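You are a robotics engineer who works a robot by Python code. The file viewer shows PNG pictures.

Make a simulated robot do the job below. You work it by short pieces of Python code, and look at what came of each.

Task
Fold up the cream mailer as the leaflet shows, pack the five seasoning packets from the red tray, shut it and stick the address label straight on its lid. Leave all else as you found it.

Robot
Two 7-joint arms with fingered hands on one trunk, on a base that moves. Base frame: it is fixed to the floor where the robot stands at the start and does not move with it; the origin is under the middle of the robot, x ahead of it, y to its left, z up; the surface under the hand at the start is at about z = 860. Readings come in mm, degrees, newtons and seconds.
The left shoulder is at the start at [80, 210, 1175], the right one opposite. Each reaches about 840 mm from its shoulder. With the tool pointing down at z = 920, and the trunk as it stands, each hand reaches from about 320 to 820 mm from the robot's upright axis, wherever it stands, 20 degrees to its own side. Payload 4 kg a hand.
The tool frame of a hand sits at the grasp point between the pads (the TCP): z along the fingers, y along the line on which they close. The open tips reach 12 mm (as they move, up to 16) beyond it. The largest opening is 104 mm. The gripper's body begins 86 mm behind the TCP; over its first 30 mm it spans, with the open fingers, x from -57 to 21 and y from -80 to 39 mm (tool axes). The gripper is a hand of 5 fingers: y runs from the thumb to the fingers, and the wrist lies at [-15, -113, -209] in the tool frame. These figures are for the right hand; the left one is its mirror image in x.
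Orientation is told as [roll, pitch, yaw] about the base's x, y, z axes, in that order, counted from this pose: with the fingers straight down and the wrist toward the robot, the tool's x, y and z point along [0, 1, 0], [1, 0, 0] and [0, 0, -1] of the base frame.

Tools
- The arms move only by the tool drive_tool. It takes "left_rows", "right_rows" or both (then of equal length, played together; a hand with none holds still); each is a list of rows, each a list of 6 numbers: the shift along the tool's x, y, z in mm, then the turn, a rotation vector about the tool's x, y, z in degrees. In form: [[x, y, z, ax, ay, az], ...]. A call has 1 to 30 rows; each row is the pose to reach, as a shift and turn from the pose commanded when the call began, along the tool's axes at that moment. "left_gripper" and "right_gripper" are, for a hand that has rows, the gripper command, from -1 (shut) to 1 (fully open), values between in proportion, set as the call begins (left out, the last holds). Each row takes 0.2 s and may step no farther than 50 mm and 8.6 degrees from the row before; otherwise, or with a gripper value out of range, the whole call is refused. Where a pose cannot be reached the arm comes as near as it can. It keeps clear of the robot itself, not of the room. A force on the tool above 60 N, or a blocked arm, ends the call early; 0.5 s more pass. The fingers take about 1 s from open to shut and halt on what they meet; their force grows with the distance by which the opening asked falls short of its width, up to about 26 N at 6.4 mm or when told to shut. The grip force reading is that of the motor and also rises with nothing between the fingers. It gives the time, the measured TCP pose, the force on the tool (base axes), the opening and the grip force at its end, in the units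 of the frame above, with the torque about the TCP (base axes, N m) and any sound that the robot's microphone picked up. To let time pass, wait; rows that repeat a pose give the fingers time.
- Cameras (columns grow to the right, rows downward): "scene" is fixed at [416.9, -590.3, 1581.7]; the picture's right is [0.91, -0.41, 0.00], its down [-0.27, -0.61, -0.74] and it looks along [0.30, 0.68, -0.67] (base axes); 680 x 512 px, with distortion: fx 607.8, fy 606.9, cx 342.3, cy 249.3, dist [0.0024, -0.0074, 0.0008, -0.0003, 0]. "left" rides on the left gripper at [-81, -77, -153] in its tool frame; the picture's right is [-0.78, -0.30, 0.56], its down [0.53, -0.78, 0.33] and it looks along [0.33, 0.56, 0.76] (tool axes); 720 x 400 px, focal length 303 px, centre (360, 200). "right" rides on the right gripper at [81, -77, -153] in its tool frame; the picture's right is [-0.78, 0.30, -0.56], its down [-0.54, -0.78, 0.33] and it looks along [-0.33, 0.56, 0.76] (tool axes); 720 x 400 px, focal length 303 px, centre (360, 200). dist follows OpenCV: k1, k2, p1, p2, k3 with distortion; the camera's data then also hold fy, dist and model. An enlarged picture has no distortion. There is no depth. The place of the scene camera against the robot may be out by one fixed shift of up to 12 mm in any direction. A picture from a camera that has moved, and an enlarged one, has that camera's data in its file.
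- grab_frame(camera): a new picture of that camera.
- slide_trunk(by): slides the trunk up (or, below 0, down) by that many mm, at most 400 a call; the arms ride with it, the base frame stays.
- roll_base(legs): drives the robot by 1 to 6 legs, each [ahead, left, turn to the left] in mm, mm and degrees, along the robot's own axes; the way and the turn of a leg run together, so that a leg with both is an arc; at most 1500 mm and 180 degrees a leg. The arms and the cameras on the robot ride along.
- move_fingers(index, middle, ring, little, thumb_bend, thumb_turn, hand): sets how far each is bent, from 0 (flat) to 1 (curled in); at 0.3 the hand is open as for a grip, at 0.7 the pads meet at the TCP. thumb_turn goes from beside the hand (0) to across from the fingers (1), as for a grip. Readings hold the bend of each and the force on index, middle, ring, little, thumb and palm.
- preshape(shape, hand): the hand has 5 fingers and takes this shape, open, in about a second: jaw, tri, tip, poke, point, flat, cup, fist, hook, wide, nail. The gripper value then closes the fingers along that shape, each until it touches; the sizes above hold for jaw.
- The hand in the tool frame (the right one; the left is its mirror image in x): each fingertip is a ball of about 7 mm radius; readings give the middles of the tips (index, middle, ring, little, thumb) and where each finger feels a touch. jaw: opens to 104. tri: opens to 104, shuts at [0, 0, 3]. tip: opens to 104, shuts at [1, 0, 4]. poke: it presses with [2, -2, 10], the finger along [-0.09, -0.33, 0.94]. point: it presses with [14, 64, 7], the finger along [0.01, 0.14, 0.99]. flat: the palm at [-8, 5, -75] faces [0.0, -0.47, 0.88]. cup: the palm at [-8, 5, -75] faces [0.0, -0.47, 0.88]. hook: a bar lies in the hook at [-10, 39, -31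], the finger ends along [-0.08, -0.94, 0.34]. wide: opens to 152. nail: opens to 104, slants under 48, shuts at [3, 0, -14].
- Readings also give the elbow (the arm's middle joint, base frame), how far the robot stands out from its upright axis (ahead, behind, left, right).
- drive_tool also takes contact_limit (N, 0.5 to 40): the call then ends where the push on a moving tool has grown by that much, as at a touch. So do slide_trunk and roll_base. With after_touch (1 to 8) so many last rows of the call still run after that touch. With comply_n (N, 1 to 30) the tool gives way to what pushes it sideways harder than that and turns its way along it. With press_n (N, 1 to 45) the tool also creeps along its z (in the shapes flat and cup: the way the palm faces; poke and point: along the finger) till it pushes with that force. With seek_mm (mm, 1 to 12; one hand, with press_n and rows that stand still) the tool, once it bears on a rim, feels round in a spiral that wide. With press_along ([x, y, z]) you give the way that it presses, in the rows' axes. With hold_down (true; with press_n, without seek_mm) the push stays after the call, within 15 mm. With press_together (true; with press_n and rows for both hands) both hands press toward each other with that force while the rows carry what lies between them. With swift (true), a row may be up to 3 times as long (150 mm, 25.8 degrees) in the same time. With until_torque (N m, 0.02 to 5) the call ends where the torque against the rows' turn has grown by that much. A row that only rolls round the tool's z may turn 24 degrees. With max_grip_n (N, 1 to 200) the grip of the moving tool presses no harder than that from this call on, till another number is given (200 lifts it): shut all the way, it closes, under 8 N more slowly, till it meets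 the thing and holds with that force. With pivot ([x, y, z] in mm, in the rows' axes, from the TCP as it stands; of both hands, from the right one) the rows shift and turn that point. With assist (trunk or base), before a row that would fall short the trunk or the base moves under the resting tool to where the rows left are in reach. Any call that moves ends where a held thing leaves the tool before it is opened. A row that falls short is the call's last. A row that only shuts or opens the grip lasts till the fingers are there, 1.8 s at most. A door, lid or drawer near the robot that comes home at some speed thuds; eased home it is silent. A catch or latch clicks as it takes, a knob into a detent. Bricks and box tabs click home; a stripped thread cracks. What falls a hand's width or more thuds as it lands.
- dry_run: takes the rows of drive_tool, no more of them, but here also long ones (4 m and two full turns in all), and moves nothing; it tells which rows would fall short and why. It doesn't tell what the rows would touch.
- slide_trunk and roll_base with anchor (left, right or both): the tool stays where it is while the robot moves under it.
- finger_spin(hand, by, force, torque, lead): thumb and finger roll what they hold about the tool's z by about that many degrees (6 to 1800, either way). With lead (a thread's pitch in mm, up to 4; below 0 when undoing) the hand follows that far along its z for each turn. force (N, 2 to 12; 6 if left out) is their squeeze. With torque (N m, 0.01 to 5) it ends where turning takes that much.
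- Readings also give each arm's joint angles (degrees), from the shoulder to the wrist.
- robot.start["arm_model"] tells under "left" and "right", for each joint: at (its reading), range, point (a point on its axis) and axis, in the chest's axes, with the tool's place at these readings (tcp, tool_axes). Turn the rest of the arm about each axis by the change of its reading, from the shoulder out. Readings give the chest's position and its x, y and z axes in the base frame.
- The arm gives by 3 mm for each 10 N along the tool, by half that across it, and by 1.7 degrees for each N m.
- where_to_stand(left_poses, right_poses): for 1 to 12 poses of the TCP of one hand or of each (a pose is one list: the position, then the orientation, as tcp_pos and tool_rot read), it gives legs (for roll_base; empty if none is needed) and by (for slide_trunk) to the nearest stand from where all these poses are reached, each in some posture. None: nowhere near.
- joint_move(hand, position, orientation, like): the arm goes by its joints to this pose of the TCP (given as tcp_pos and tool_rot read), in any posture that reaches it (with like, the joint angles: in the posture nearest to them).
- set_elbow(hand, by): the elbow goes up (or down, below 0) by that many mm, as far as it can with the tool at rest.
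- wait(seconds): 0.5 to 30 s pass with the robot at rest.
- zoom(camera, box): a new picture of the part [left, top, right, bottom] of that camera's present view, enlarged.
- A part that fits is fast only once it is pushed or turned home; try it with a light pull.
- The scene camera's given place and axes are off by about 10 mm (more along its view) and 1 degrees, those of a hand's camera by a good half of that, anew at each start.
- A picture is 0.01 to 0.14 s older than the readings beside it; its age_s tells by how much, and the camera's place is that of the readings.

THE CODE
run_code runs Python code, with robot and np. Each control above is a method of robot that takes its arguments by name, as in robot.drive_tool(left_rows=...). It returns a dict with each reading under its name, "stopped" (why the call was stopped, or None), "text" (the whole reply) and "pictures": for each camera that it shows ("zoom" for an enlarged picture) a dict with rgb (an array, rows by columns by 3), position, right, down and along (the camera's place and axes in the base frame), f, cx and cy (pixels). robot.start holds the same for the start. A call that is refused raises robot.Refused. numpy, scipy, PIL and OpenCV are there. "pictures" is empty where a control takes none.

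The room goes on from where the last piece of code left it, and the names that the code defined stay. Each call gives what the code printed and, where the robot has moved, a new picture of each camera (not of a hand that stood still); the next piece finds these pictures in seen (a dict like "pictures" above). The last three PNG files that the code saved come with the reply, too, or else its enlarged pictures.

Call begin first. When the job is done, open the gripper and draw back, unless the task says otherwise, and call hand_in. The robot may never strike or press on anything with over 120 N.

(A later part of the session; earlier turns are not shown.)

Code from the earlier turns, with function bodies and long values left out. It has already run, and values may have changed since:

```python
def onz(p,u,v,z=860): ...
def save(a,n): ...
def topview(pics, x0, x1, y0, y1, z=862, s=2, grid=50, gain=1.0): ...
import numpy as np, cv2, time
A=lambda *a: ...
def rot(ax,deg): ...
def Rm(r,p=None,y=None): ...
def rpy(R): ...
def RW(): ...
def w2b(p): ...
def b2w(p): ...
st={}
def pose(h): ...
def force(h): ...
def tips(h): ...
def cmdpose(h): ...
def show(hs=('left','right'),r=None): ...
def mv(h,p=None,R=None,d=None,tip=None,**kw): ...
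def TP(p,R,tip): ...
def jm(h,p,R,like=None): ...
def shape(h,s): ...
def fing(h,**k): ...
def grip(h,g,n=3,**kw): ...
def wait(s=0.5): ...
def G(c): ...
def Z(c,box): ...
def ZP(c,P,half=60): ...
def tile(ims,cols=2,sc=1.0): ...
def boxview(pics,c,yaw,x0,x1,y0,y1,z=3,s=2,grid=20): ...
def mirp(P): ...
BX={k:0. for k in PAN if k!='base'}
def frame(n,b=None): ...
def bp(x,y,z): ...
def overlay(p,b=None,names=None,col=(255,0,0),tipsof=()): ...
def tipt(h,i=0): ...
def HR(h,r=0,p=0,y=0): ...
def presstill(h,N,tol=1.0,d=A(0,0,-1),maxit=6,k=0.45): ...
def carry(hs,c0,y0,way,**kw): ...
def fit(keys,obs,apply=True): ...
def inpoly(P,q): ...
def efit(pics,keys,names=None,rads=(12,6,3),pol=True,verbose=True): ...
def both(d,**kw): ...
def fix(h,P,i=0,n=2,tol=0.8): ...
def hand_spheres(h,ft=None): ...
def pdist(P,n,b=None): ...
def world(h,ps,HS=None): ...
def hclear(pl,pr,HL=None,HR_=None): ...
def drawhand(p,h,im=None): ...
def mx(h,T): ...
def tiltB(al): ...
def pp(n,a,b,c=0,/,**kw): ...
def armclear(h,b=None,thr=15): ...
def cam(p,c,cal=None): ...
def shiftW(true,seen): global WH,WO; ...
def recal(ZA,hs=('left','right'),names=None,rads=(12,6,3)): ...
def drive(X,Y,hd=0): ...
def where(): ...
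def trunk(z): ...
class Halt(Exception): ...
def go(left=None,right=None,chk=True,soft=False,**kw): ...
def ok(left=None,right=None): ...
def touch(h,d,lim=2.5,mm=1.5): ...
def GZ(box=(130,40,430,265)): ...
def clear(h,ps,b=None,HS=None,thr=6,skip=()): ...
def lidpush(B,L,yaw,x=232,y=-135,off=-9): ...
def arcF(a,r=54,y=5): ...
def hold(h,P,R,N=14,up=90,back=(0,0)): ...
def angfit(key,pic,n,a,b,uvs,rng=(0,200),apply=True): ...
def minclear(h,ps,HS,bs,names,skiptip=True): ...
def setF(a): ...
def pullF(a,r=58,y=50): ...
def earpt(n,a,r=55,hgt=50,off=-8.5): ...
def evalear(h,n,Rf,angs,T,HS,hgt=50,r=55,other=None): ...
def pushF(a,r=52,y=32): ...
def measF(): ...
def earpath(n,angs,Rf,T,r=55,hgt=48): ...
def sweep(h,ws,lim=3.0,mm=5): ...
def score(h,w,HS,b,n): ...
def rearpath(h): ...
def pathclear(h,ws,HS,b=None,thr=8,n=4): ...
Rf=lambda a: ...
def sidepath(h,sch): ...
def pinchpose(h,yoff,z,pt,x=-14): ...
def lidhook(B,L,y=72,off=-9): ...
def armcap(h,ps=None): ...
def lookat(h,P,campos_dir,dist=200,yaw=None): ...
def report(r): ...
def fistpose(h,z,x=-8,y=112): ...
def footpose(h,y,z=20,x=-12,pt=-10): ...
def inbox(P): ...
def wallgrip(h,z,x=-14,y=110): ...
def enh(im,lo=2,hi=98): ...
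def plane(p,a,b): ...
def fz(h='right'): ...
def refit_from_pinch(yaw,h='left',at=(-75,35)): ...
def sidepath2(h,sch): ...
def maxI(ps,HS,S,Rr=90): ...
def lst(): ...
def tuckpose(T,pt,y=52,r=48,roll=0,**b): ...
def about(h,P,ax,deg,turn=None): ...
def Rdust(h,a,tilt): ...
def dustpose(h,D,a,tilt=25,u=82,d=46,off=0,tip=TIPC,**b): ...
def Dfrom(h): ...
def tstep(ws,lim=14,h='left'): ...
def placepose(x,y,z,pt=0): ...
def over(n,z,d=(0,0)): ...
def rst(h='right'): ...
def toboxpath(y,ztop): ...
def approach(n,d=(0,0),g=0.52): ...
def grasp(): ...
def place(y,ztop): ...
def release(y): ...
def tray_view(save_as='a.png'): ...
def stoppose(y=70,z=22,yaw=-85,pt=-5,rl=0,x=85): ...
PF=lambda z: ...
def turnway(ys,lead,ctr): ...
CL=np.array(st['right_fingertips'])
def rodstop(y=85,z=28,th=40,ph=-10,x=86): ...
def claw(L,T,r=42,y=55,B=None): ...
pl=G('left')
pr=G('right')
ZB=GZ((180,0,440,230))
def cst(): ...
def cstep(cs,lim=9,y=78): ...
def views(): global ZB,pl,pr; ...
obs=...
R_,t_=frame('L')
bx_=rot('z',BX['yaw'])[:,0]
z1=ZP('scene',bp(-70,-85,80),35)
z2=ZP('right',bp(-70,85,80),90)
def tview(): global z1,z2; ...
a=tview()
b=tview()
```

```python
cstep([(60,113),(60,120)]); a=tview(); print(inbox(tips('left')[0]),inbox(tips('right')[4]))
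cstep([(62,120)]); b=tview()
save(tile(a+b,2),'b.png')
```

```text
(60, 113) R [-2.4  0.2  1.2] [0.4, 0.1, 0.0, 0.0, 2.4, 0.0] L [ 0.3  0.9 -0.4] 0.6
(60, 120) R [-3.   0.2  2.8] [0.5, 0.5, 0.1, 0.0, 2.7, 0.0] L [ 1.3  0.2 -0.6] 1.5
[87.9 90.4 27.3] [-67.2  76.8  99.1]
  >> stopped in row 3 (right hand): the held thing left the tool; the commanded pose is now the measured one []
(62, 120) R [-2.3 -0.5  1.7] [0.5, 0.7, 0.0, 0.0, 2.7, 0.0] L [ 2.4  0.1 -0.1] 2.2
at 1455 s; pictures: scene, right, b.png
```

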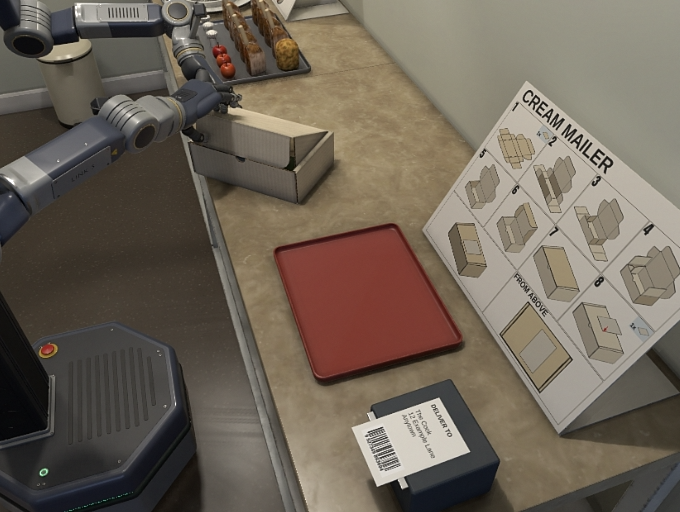

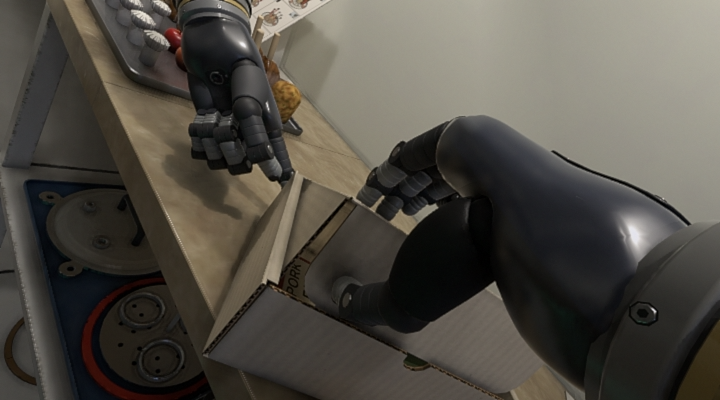

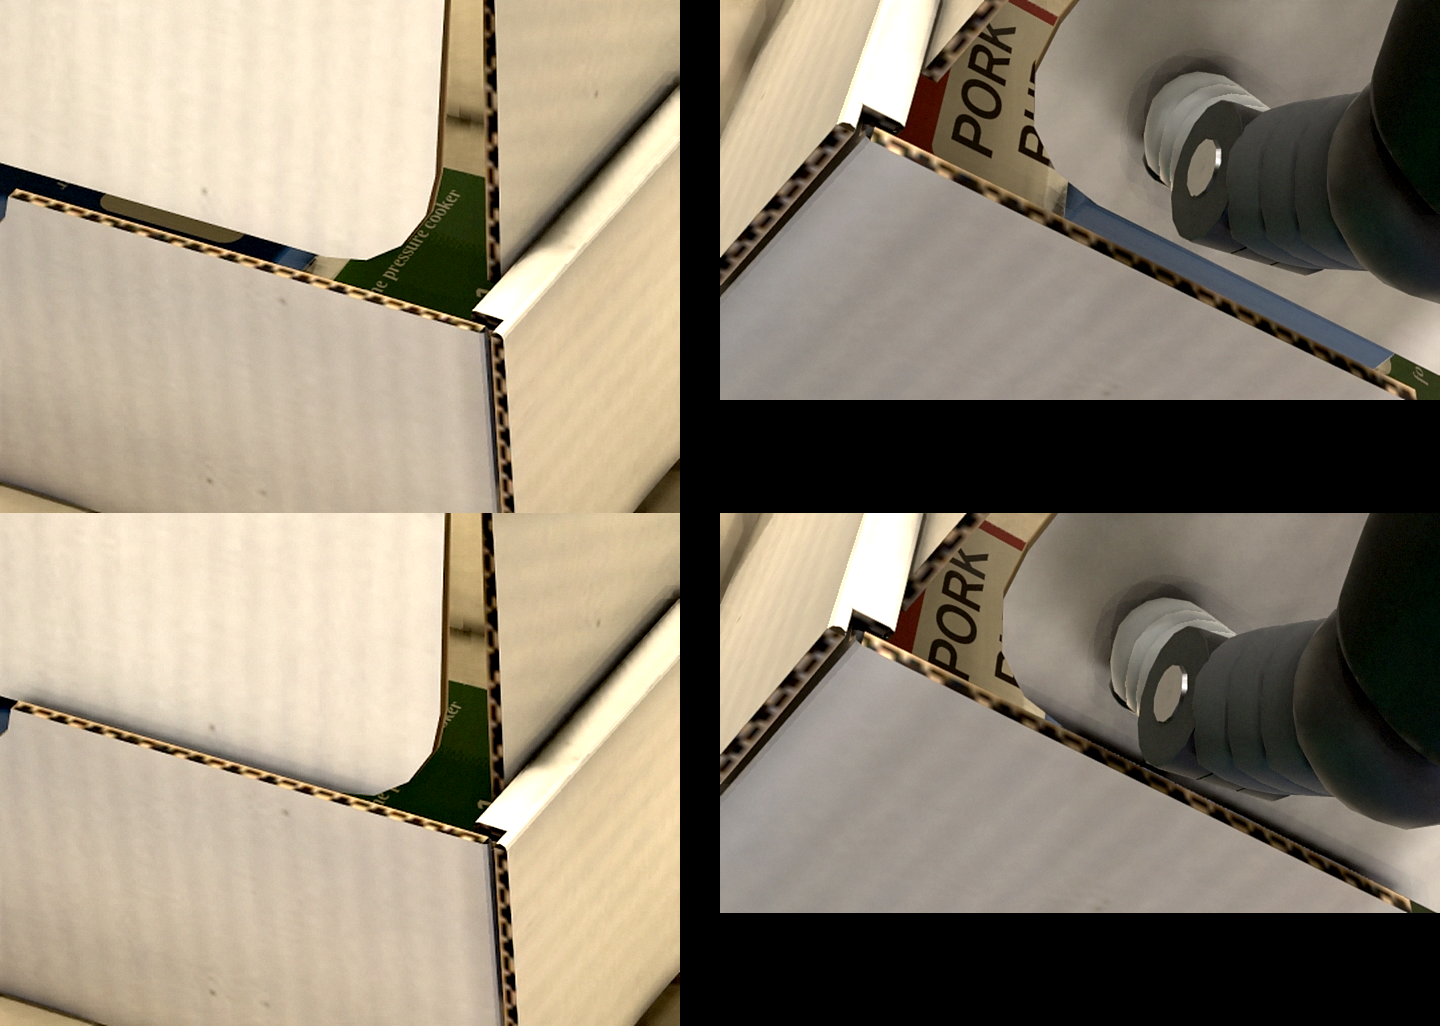

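```python
cstep([(64,119),(66,117)]); a=tview(); print(inbox(tips('right'))[[0,1,4]])
FC=CL[:2].mean(0)
def fpose(L,u,pt,y=78,off=-8.5): return TP(pp('L',u,y,off,L=L),Rm(0,pt,BX['yaw']),FC)
R_,t_=frame('L'); q=(tips('right')[:2].mean(0)-t_)@R_; pt0=rpy(rot('z',-BX['yaw'])@pose('right')[1])[1]; print(q,pt0)
c=cmdpose('right'); fc=c[0]+c[1]@FC
go(right=TP(fc,Rm(0,pt0+6,BX['yaw']),FC),deg=2,soft=True) if False else None
fing('right',thumb_bend=0.2); wait(2); cst(); print(np.array(st['right_fingertips'])[[0,1,4]],inbox(tips('right'))[[0,1,4]])
b=tview(); save(tile(a+b,2),'b.png')
```

```text
(64, 119) R [-1.3  0.2  1.8] [0.6, 1.0, 0.1, 0.1, 2.1, 0.0] L [ 0.3  0.1 -1.2] 0.1
(66, 117) R [0.3 0.2 0.8] [0.6, 0.5, 0.0, 0.0, 1.1, 0.0] L [ 0.5  0.5 -0.3] 0.1
[[-20.6  83.4 122. ]
 [-21.3  68.5 122.6]
 [-70.6  77.6  85.6]]
[251.5  76.  -10.8] -38.4
R [-0.1 -0.9  0.5] [0.0, 0.1, 0.1, 0.0, 0.1, 0.0] L [-0.1  0.9  0.1] 0.1
[[  5.6  29.4   3.8]
 [-10.4  28.6   3.6]
 [ -6.  -67.   -1.6]] [[-18.9  83.2 121. ]
 [-19.7  67.2 120.7]
 [-97.8  71.7  65.4]]
at 1460 s; pictures: scene, right, b.png
```

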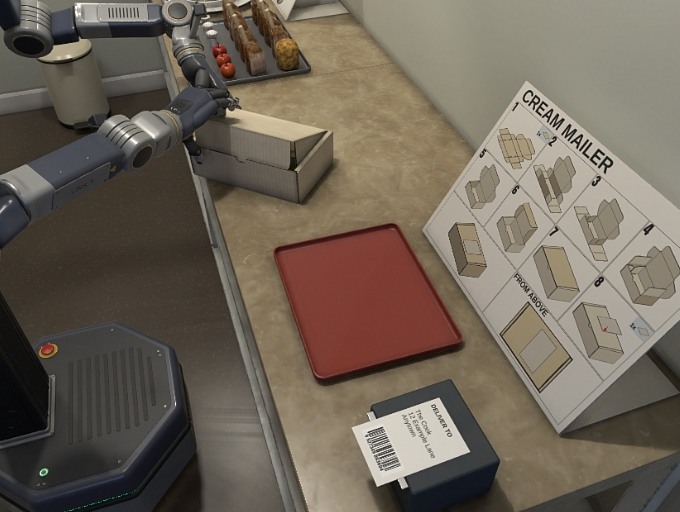

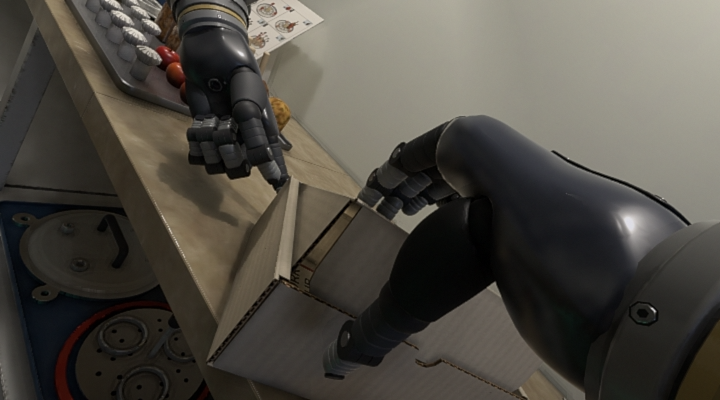

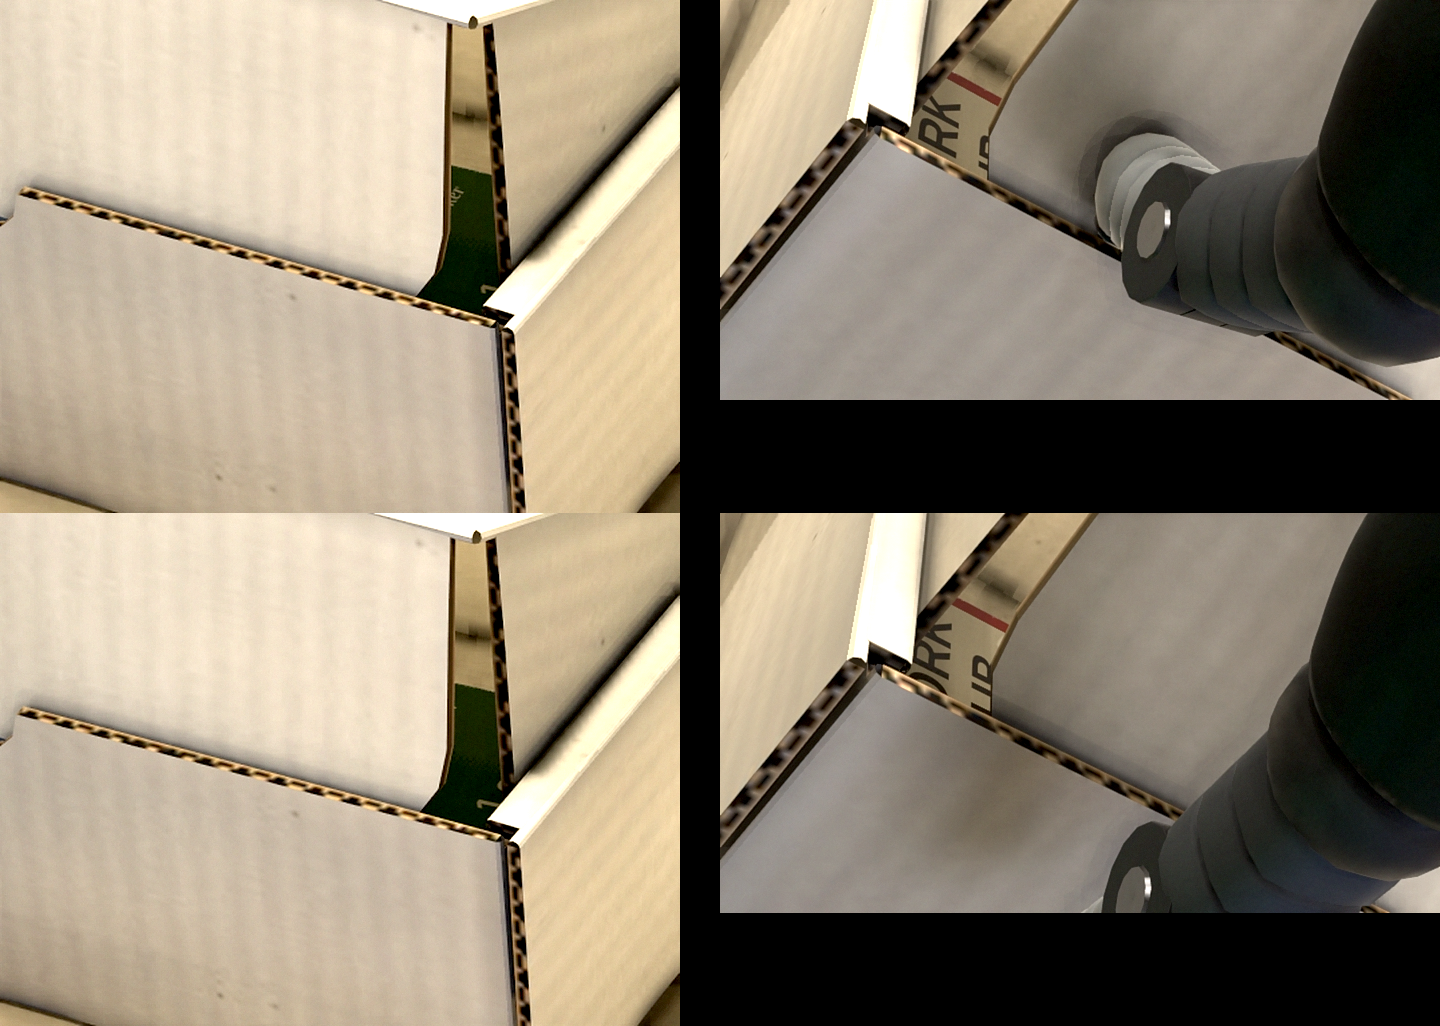

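```python
HSc2=hand_spheres('right'); BX['x']+=4*bx_[0]; BX['y']+=4*bx_[1]
FS=[(66,256,-34),(70,260,-30),(75,262,-26),(80,263,-24),(84,264,-22),(87,264,-22)]
for L,u,pt in FS: print(L,clear('right',fpose(L,u,pt,70),{'L':L,'T':108-(L-64)*0.72},HSc2,thr=8))
for L,u,pt in FS:
    go(right=fpose(L,u,pt,70),mm=2.5,deg=2,hold=1,soft=True); BX.update(L=L,T=108-(L-64)*0.72); print(L,end=' '); cst()
    if force('right')[2]>6: break
print(inbox(tips('right'))[[0,1]]); views()
```

```text
66 {'L': ('tip1', 0)}
70 {'L': ('tip1', 0)}
75 {'L': ('tip1', 0)}
80 {'L': ('tip1', 0)}
84 {'L': ('tip1', 0)}
87 {'L': ('tip1', 0)}
66 R [-0.3  0.5  1.7] [0.1, 0.6, 0.1, 0.0, 0.1, 0.0] L [ 0.8 -0.1 -0.1] 0.1
70 R [ 0.4 -0.9  0.7] [0.4, 0.9, 0.0, 0.0, 0.0, 0.1] L [-0.1 -0.4 -0.2] 0.0
75 R [ 0.2  0.2 -0.7] [0.1, 0.0, 0.1, 0.0, 0.0, 0.0] L [0.3 0.8 0.5] 0.1
80 R [ 0.3  0.1 -0.3] [0.0, 0.0, 0.0, 0.0, 0.0, 0.0] L [ 0.5 -1.  -0.2] 0.0
84 R [ 0.7 -0.1  0.8] [0.0, 1.4, 0.0, 0.0, 0.0, 0.1] L [ 0.1  0.  -0.8] 0.0
87 R [ 0.  -0.4  2.3] [0.0, 1.9, 0.0, 0.0, 0.0, 0.0] L [ 0.5  0.5 -0.5] 0.0
[[-45.2  76.2  81. ]
 [-49.1  59.2  79.2]]
at 1469 s; pictures: scene, right, a.png
```

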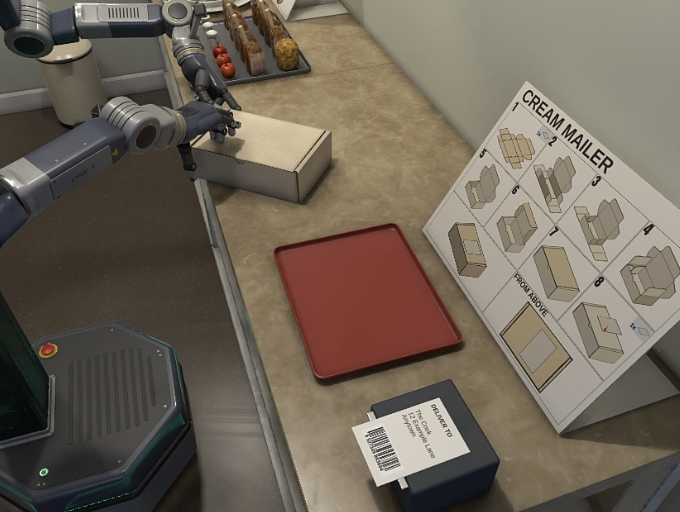

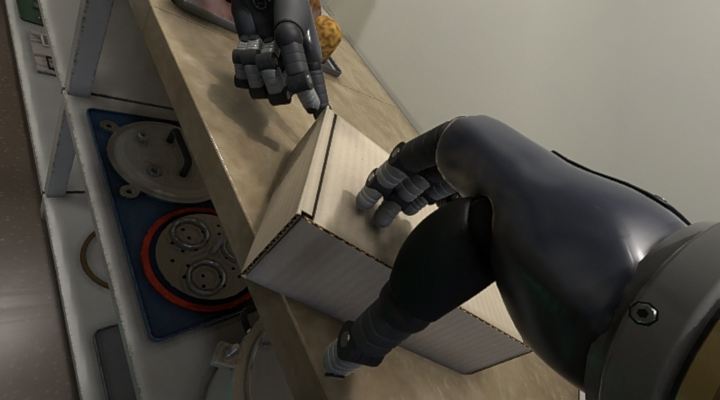

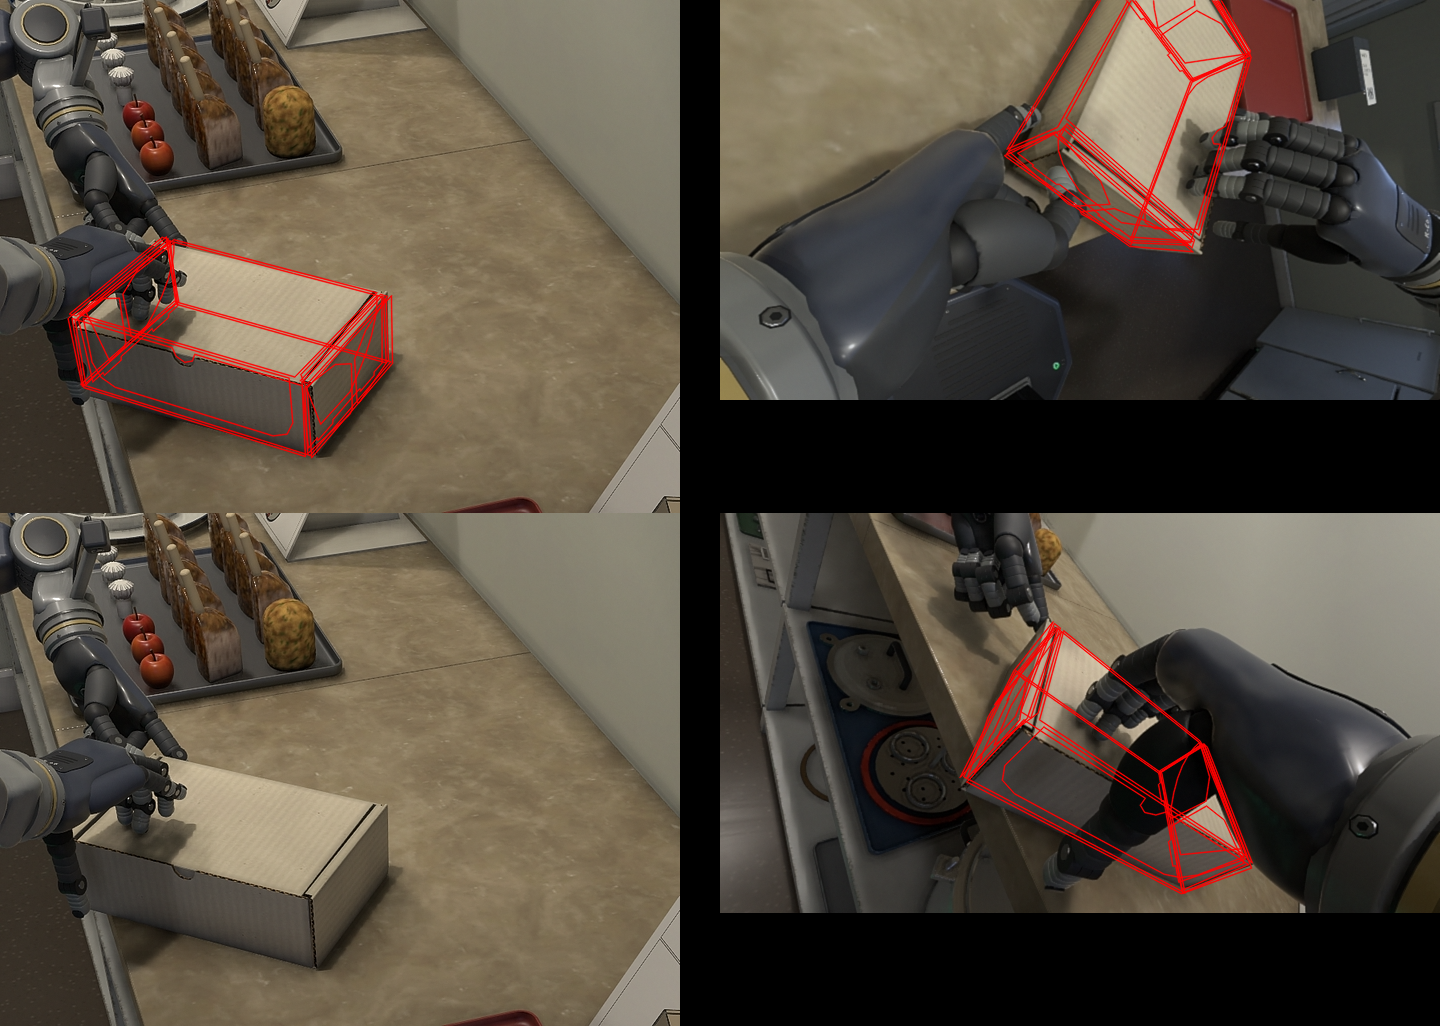

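```python
for i in range(6):
    mv('right',d=[0,0,-1.2],hold=2,soft=True); print(inbox(tips('right'))[[0,1],2],end=' '); cst()
    if sum(st['right_finger forces'])>5: break
za=ZP('scene',bp(-60,-80,72),45)
mv('right',d=[0,0,15],mm=3,soft=True)
c=cmdpose('left'); go(left=[(c[0]+rot('z',BX['yaw'])@A(15,10,0),c[1]),(c[0]+rot('z',BX['yaw'])@A(30,35,110),c[1])],mm=10)
go(right=(bp(-140,-20,160),Rm(0,-15,BX['yaw'])))
wait(5); zb=ZP('scene',bp(-60,-80,72),45)
BX.update(L=88.3,T=90,Dl=89,Dr=89,F=91)
views(); save(tile([enh(za['rgb']),enh(zb['rgb'])],2),'b.png')
```

```text
[79.8 80.4] R [ 0.2 -0.7 -0.1] [0.0, 0.0, 0.0, 0.1, 0.0, 0.0] L [ 0.1 -0.8 -0.4] 0.1
[78.9 79.5] R [-0.6 -0.3  0. ] [0.1, 0.2, 0.0, 0.1, 0.0, 0.1] L [-0.4 -0.7  0.1] 0.0
[78.5 78.5] R [-0.  -0.5  0.8] [0.0, 1.0, 0.1, 0.0, 0.1, 0.0] L [0.3 0.3 0.2] 0.0
[77.4 78.5] R [-0.4  0.2 -1. ] [0.1, 0.0, 0.0, 0.0, 0.0, 0.0] L [-0.   0.6  0.7] 0.0
[77.6 77.2] R [ 1.3 -0.8  2.6] [0.0, 3.2, 0.0, 0.0, 0.0, 0.1] L [ 0.4 -1.1 -0.3] 0.0
[78.7 78.5] R [-3.   0.5  5.3] [0.0, 5.6, 0.0, 0.0, 0.0, 0.0] L [ 0.3  0.2 -0.7] 0.1
at 1486 s; pictures: scene, right, left, a.png, b.png
```

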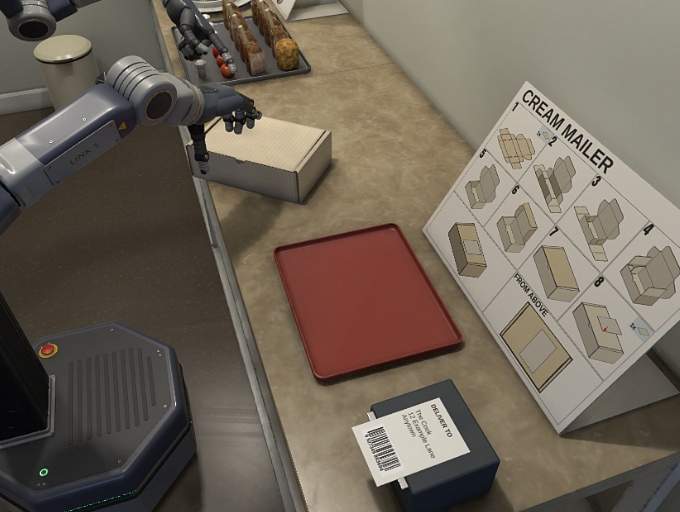

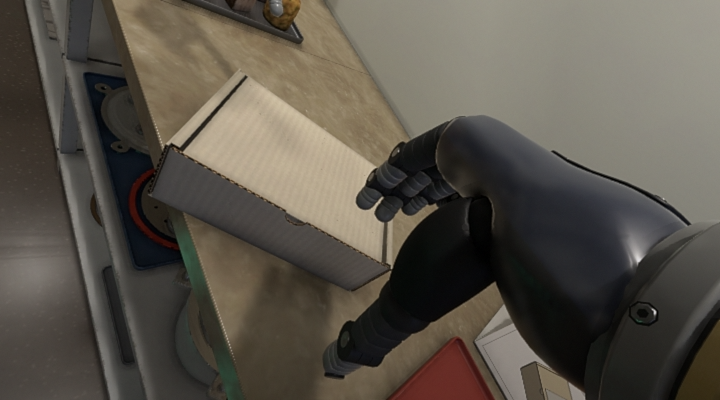

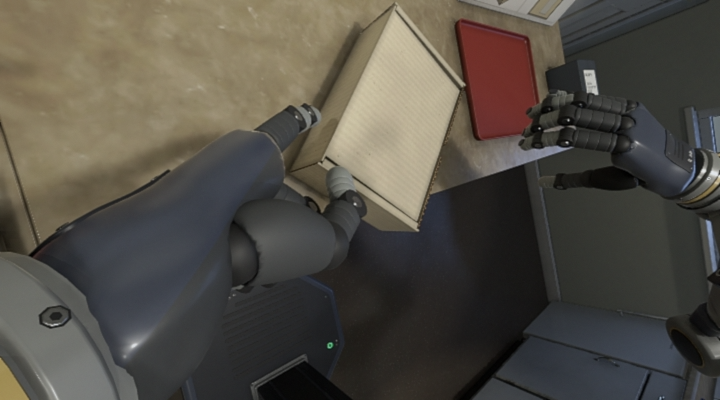

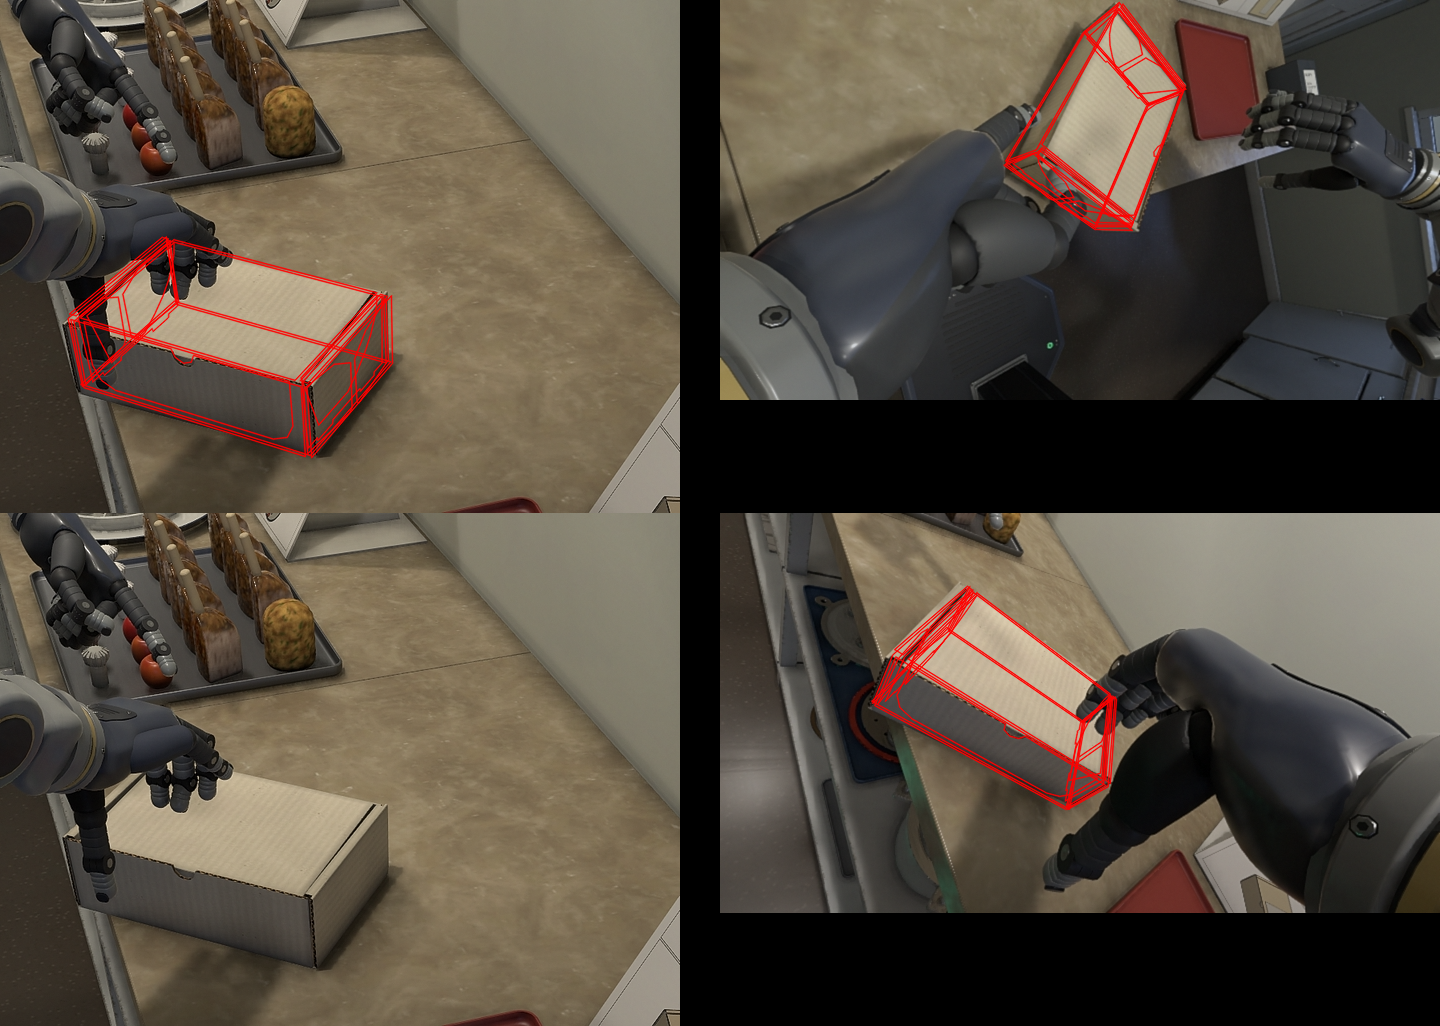

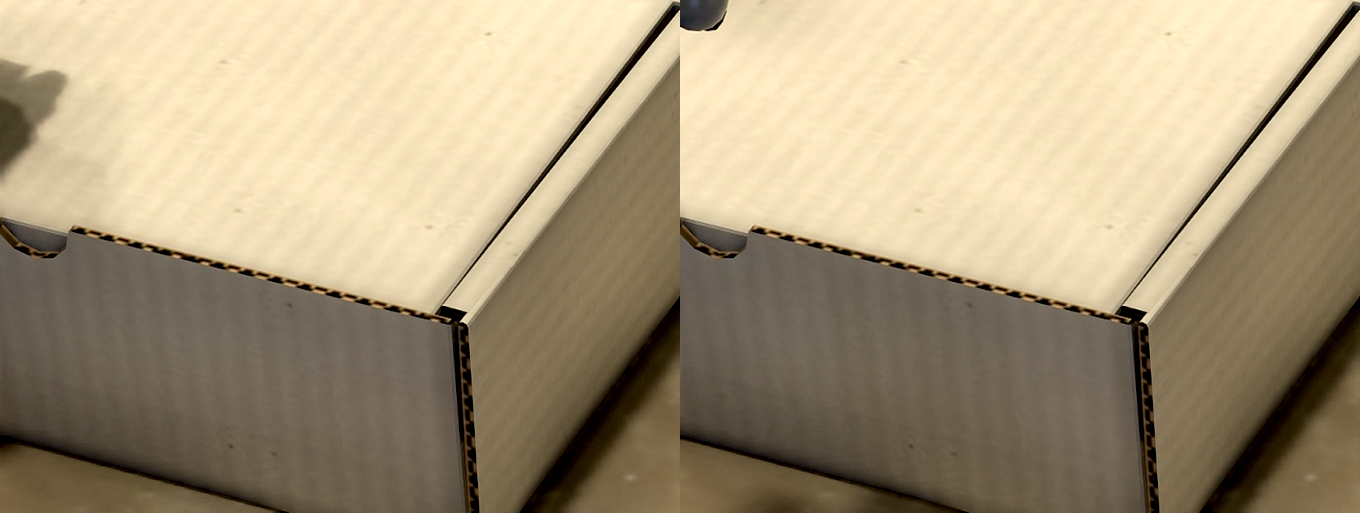

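```python
s=G('scene')
save(s['rgb'],'a.png')
z1=Z('scene',[330,370,520,512]); save(z1['rgb'],'b.png')
z2=Z('scene',[480,270,660,405]); save(z2['rgb'],'c.png')
show()
import inspect
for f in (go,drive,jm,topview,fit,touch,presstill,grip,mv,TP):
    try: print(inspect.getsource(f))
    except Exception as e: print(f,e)
```

```text
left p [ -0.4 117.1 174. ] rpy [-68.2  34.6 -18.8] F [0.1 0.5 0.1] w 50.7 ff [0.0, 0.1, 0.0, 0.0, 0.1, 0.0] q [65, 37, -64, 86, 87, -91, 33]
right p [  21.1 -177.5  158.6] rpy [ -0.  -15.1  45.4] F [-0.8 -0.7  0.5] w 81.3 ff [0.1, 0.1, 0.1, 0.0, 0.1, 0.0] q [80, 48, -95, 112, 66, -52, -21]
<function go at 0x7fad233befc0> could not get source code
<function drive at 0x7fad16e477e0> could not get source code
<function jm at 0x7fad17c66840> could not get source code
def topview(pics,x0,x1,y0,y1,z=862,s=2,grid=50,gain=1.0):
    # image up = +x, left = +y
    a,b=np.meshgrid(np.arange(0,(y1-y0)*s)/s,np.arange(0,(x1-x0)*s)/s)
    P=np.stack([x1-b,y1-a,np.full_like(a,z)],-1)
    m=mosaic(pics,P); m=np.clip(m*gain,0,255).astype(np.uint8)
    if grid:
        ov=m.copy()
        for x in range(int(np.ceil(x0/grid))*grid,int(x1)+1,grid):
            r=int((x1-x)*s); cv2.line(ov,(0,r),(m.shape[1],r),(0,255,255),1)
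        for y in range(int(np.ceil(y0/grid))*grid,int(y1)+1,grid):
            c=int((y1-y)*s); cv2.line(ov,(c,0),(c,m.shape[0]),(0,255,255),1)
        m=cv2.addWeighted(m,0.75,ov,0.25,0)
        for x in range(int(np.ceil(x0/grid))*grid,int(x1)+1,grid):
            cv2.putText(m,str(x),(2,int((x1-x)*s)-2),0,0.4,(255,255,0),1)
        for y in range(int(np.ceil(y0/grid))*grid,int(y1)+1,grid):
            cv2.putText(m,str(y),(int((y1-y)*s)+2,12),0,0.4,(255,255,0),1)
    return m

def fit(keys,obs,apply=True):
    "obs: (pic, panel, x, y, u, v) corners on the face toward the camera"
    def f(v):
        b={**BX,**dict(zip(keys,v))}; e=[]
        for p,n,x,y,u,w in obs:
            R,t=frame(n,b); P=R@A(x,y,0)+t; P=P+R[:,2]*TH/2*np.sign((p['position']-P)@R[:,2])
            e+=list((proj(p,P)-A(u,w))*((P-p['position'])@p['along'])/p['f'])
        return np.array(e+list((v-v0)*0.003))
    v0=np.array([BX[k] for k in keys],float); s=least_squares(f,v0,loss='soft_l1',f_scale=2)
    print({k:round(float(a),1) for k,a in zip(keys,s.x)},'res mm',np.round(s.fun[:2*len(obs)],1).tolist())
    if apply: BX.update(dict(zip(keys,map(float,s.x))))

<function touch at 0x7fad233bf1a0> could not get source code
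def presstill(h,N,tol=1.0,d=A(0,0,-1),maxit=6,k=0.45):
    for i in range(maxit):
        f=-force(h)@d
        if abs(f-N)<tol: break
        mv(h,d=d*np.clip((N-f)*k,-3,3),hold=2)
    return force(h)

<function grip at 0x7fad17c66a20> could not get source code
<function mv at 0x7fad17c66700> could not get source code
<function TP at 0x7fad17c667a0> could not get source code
at 1486 s; pictures: a.png, b.png, c.png
```

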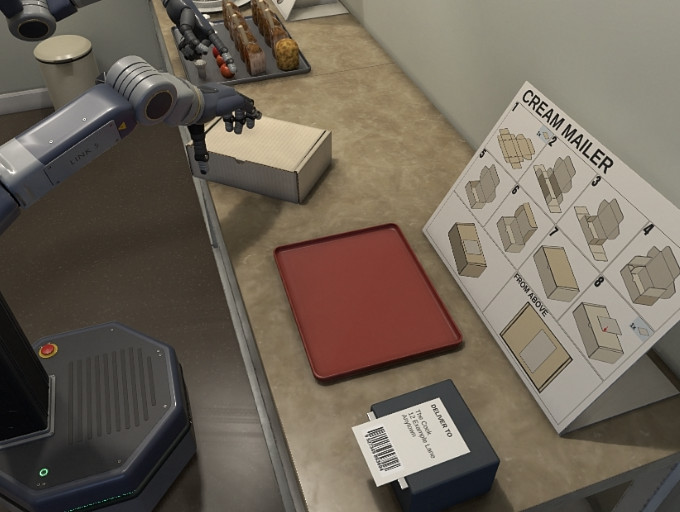

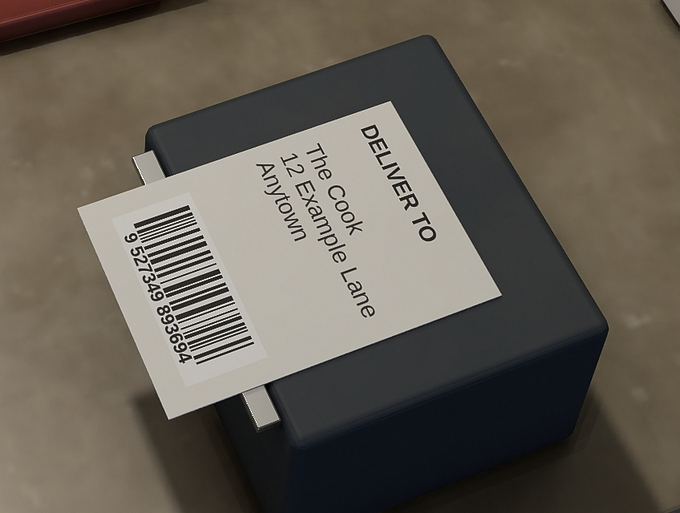

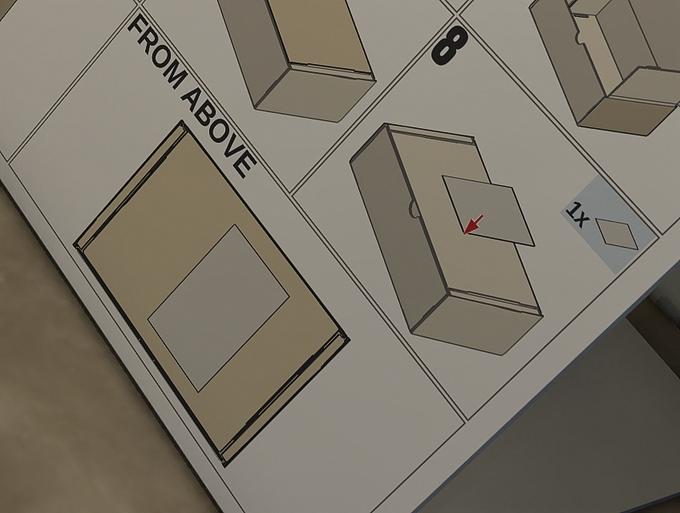

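```python
import os,glob
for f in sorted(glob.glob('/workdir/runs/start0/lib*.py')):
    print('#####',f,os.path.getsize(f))
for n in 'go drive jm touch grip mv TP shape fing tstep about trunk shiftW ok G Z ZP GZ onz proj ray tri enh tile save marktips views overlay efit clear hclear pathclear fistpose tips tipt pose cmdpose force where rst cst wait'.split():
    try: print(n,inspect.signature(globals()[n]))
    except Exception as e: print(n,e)
print(BX)
where()
```

```text
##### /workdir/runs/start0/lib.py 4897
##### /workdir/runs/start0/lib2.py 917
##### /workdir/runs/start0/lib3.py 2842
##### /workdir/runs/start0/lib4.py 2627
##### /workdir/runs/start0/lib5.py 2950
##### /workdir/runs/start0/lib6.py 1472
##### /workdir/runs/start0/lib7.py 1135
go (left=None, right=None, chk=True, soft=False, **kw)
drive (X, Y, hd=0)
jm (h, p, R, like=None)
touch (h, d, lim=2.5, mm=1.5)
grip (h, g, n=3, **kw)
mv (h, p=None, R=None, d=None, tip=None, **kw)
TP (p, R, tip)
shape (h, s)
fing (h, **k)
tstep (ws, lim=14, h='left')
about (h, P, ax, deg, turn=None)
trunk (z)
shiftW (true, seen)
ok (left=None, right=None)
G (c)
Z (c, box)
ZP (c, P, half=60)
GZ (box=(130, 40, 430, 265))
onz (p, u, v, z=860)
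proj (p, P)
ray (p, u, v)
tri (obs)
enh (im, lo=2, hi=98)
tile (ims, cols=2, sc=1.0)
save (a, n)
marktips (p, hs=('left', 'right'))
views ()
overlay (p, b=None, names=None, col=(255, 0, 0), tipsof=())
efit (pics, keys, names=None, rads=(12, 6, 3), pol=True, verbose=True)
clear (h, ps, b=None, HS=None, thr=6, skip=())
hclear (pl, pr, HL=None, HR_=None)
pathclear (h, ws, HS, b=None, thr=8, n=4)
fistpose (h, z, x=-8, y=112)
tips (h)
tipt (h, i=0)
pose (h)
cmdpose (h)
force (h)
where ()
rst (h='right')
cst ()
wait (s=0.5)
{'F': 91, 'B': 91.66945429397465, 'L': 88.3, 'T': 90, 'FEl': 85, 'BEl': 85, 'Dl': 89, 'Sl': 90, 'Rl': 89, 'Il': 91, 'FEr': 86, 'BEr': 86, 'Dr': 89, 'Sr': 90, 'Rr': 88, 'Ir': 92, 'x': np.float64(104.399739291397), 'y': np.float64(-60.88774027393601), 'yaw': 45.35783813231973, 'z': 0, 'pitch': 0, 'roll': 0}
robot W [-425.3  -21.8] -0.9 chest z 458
at 1486 s; pictures: none, as the robot has not moved
```

```python
b=onz(z1,571,440,0); print('bottom',b)
for z in (70,80,90,100): print(z,onz(z1,606,328,z),[onz(z1,u,v,z).round(0).tolist() for u,v in((78,208),(391,101),(502,294),(169,419))])
print(ok(left=[(pose('left')[0]+A(-20,20,50),pose('left')[1]),(A(-110,290,240),Rm(0,-15,-35))]))
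print(ok(right=[(pose('right')[0]+A(-20,-20,50),pose('right')[1]),(A(-110,-290,240),Rm(0,-30,10))]))
print(st['stands out'], st['trunk travel left (down, up)'], st['chest position'])
print(robot.start['arm_model']['right'])
```

```text
bottom [ 205.8 -799.5    0. ]
70 [ 207.1 -796.6   70. ] [[64.0, -703.0, 70.0], [179.0, -699.0, 70.0], [182.0, -776.0, 70.0], [67.0, -780.0, 70.0]]
80 [ 202.8 -800.7   80. ] [[62.0, -709.0, 80.0], [175.0, -705.0, 80.0], [178.0, -780.0, 80.0], [64.0, -784.0, 80.0]]
90 [ 198.6 -804.8   90. ] [[60.0, -714.0, 90.0], [171.0, -711.0, 90.0], [174.0, -784.0, 90.0], [62.0, -788.0, 90.0]]
100 [ 194.3 -808.9  100. ] [[58.0, -720.0, 100.0], [168.0, -716.0, 100.0], [170.0, -789.0, 100.0], [60.0, -793.0, 100.0]]
ok
ok
[525.0, 270.0, 435.0, 511.0] [-694.0, 146.0] [153.8, 484.3, 1318.4]
{'at': [7.75, 59.29, -15.88, 95.27, 11.64, -115.27, 13.72], 'range': [[-107.0, 107.0], [-66.0, 124.0], [-147.0, 147.0], [2.0, 147.0], [-164.0, 164.0], [-115.0, 115.0], [-172.0, 172.0]], 'point': [[76.5, -210.9, 70.2], [76.7, -210.8, 0.2], [153.5, -221.2, -45.6], [322.3, -249.6, -168.9], [346.6, -227.1, -76.6], [436.5, -183.4, 101.2], [478.9, -183.4, 45.5]], 'axis': [[0.0028, 0.0007, -1.0], [-0.1349, -0.9909, -0.0011], [0.8534, -0.1156, -0.5083], [0.0081, -0.9721, 0.2346], [0.4407, 0.2141, 0.8718], [0.1891, -0.9715, 0.143], [0.6054, 0.0007, -0.7959]], 'slides': [False, False, False, False, False, False, False], 'tcp': [550.9, -168.3, -107.5], 'tool_axes': [[-0.0003, 1.0, 0.0006], [1.0, 0.0003, 0.0045], [0.0045, 0.0006, -1.0]]}
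at 1486 s; pictures: scene
```

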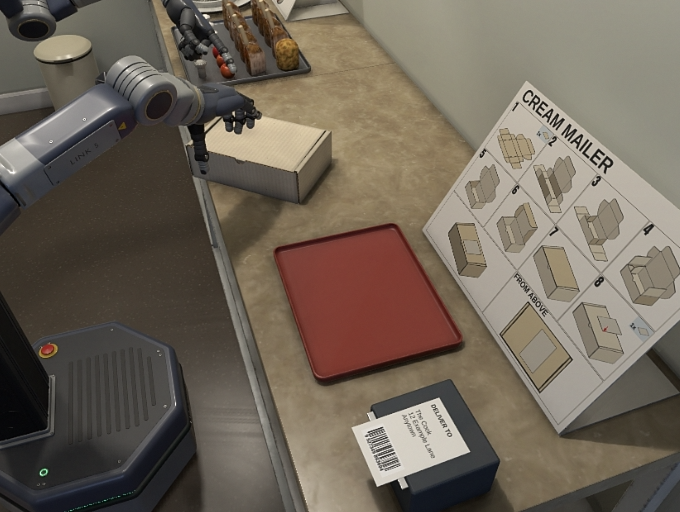

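```python
go(left=[(pose('left')[0]+A(-20,20,50),pose('left')[1]),(A(-110,270,240),Rm(0,-15,-35))],right=[(pose('right')[0]+A(-20,-20,50),pose('right')[1]),(A(-110,-270,240),Rm(0,-30,10))])
shape('right','tip'); shape('left','poke')
show()
ZB=GZ((160,60,400,240)); save(ZB['rgb'],'a.png')
```

```text
Traceback (most recent call last):
  File "code217", line 1, in <module>
    go(left=[(pose('left')[0]+A(-20,20,50),pose('left')[1]),(A(-110,270,240),Rm(0,-15,-35))],right=[(pose('right')[0]+A(-20,-20,50),pose('right')[1]),(A(-110,-270,240),Rm(0,-30,10))])
    ~~^^^^^^^^^^^^^^^^^^^^^^^^^^^^^^^^^^^^^^^^^^^^^^^^^^^^^^^^^^^^^^^^^^^^^^^^^^^^^^^^^^^^^^^^^^^^^^^^^^^^^^^^^^^^^^^^^^^^^^^^^^^^^^^^^^^^^^^^^^^^^^^^^^^^^^^^^^^^^^^^^^^^^^^^^^^^^^^^^
Halt: DRY: right hand would fall short: row 13, 14, 15 (row 13: the arm would meet the robot's body; short by 4.0 mm and 1.0 degrees; the last pose is in reach with the trunk moved by 50.0 mm; with assist the robot looks for a place from which the rows are in reach) |
at 1486 s; pictures: scene
```

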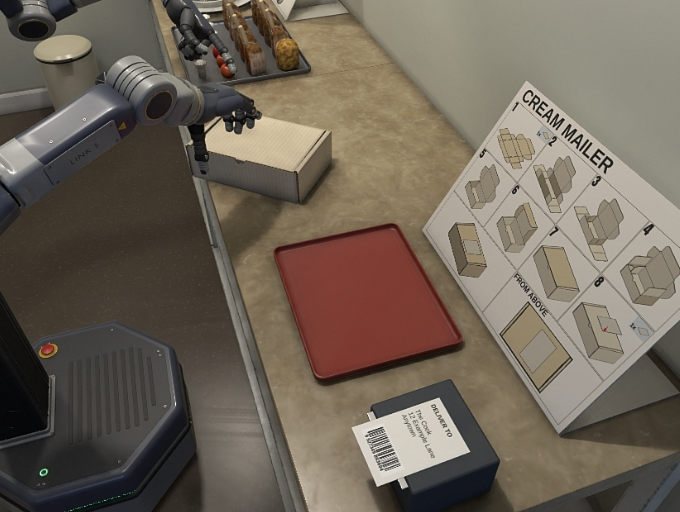

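```python
go(left=[(pose('left')[0]+A(-20,20,50),pose('left')[1]),(A(-60,270,240),Rm(0,-15,-35))],right=[(pose('right')[0]+A(-20,-20,50),pose('right')[1]),(A(-30,-310,220),Rm(0,-25,15))])
shape('right','tip'); shape('left','poke')
show()
ZB=GZ((160,60,400,240)); save(ZB['rgb'],'a.png')
```

```text
left p [-60.7 271.  240.2] rpy [  0.3 -15.2 -35.1] F [ 0.  -0.4 -0.1] w 0.0 ff [0.1, 0.1, 0.1, 0.1, 0.0, 0.0] q [101, 29, -57, 123, 76, -96, -36]
right p [ -31.9 -308.2  219.6] rpy [  0.3 -25.   14.8] F [ 0.1 -0.8 -0.2] w 97.1 ff [0.0, 0.1, 0.0, 0.0, 0.1, 0.0] q [107, 89, -119, 130, 15, -12, 60]
at 1492 s; pictures: scene, right, left, a.png
```

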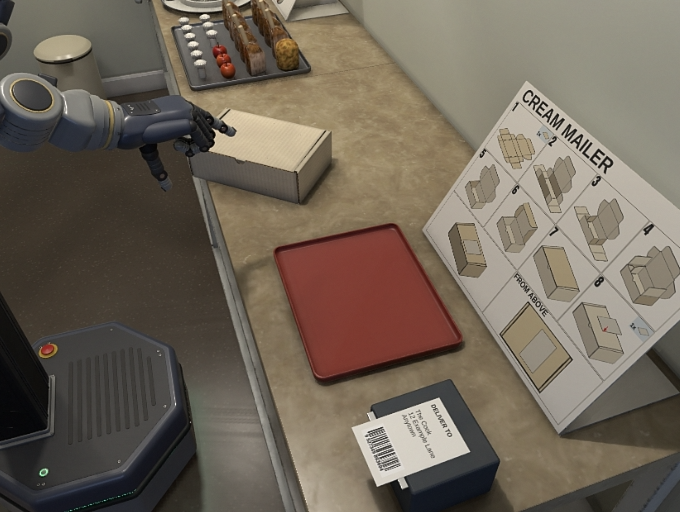

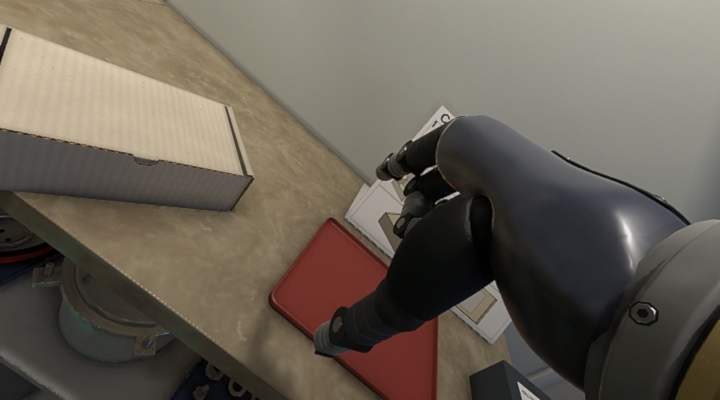

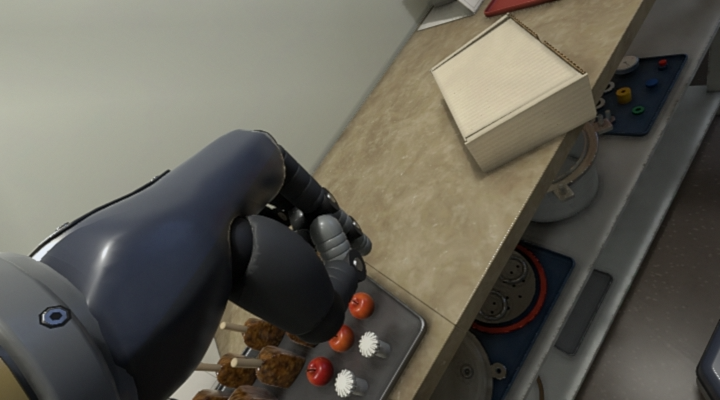

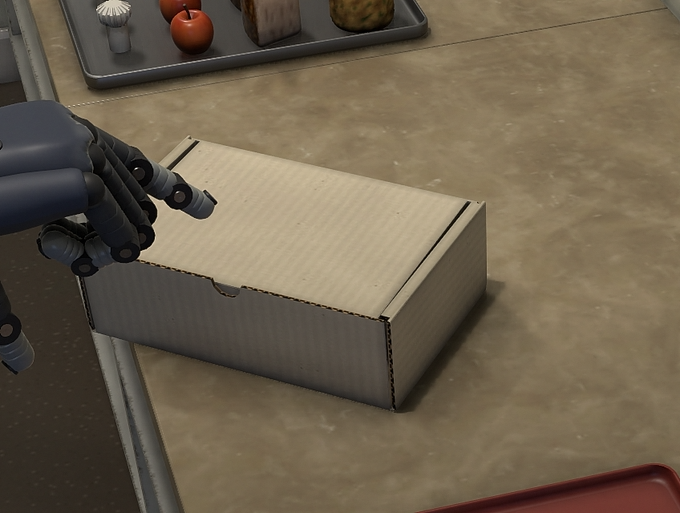

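```python
def rp(p,R): return [float(x) for x in list(w2b(p))+list(rpy(RW()@R))]
r=robot.where_to_stand(right_poses=[rp(A(72,-745,75),Rm(0,-75,0)),rp(A(10,-745,75),Rm(0,-75,0)),rp(A(40,-745,160),Rm(0,-75,0))]); print(r['text'])
print(b2w(st['right_elbow']) if 'right_elbow' in st else list(st))
drive(-560,-130)
drive(-560,-480)
show()
```

```text
legs: [[75.0, -150.0, 0.0]]
by: -200.0
[-459.1 -512.   464.9]
robot W [-563.5 -131.1] -1.2 chest z 458
robot W [-560.5 -474.8] -1.1 chest z 458
left p [-194.2 -186.3  240. ] rpy [  0.3 -15.1 -35.4] F [-0.1  0.3 -0.7] w 0.0 ff [0.0, 0.0, 0.1, 0.1, 0.0, 0.0] q [101, 29, -57, 123, 75, -96, -36]
right p [-165.7 -764.8  219.4] rpy [  0.4 -25.   14.6] F [0.5 0.9 0. ] w 97.1 ff [0.1, 0.1, 0.0, 0.0, 0.0, 0.1] q [107, 89, -119, 130, 15, -12, 60]
at 1499 s; pictures: scene, right, left
```

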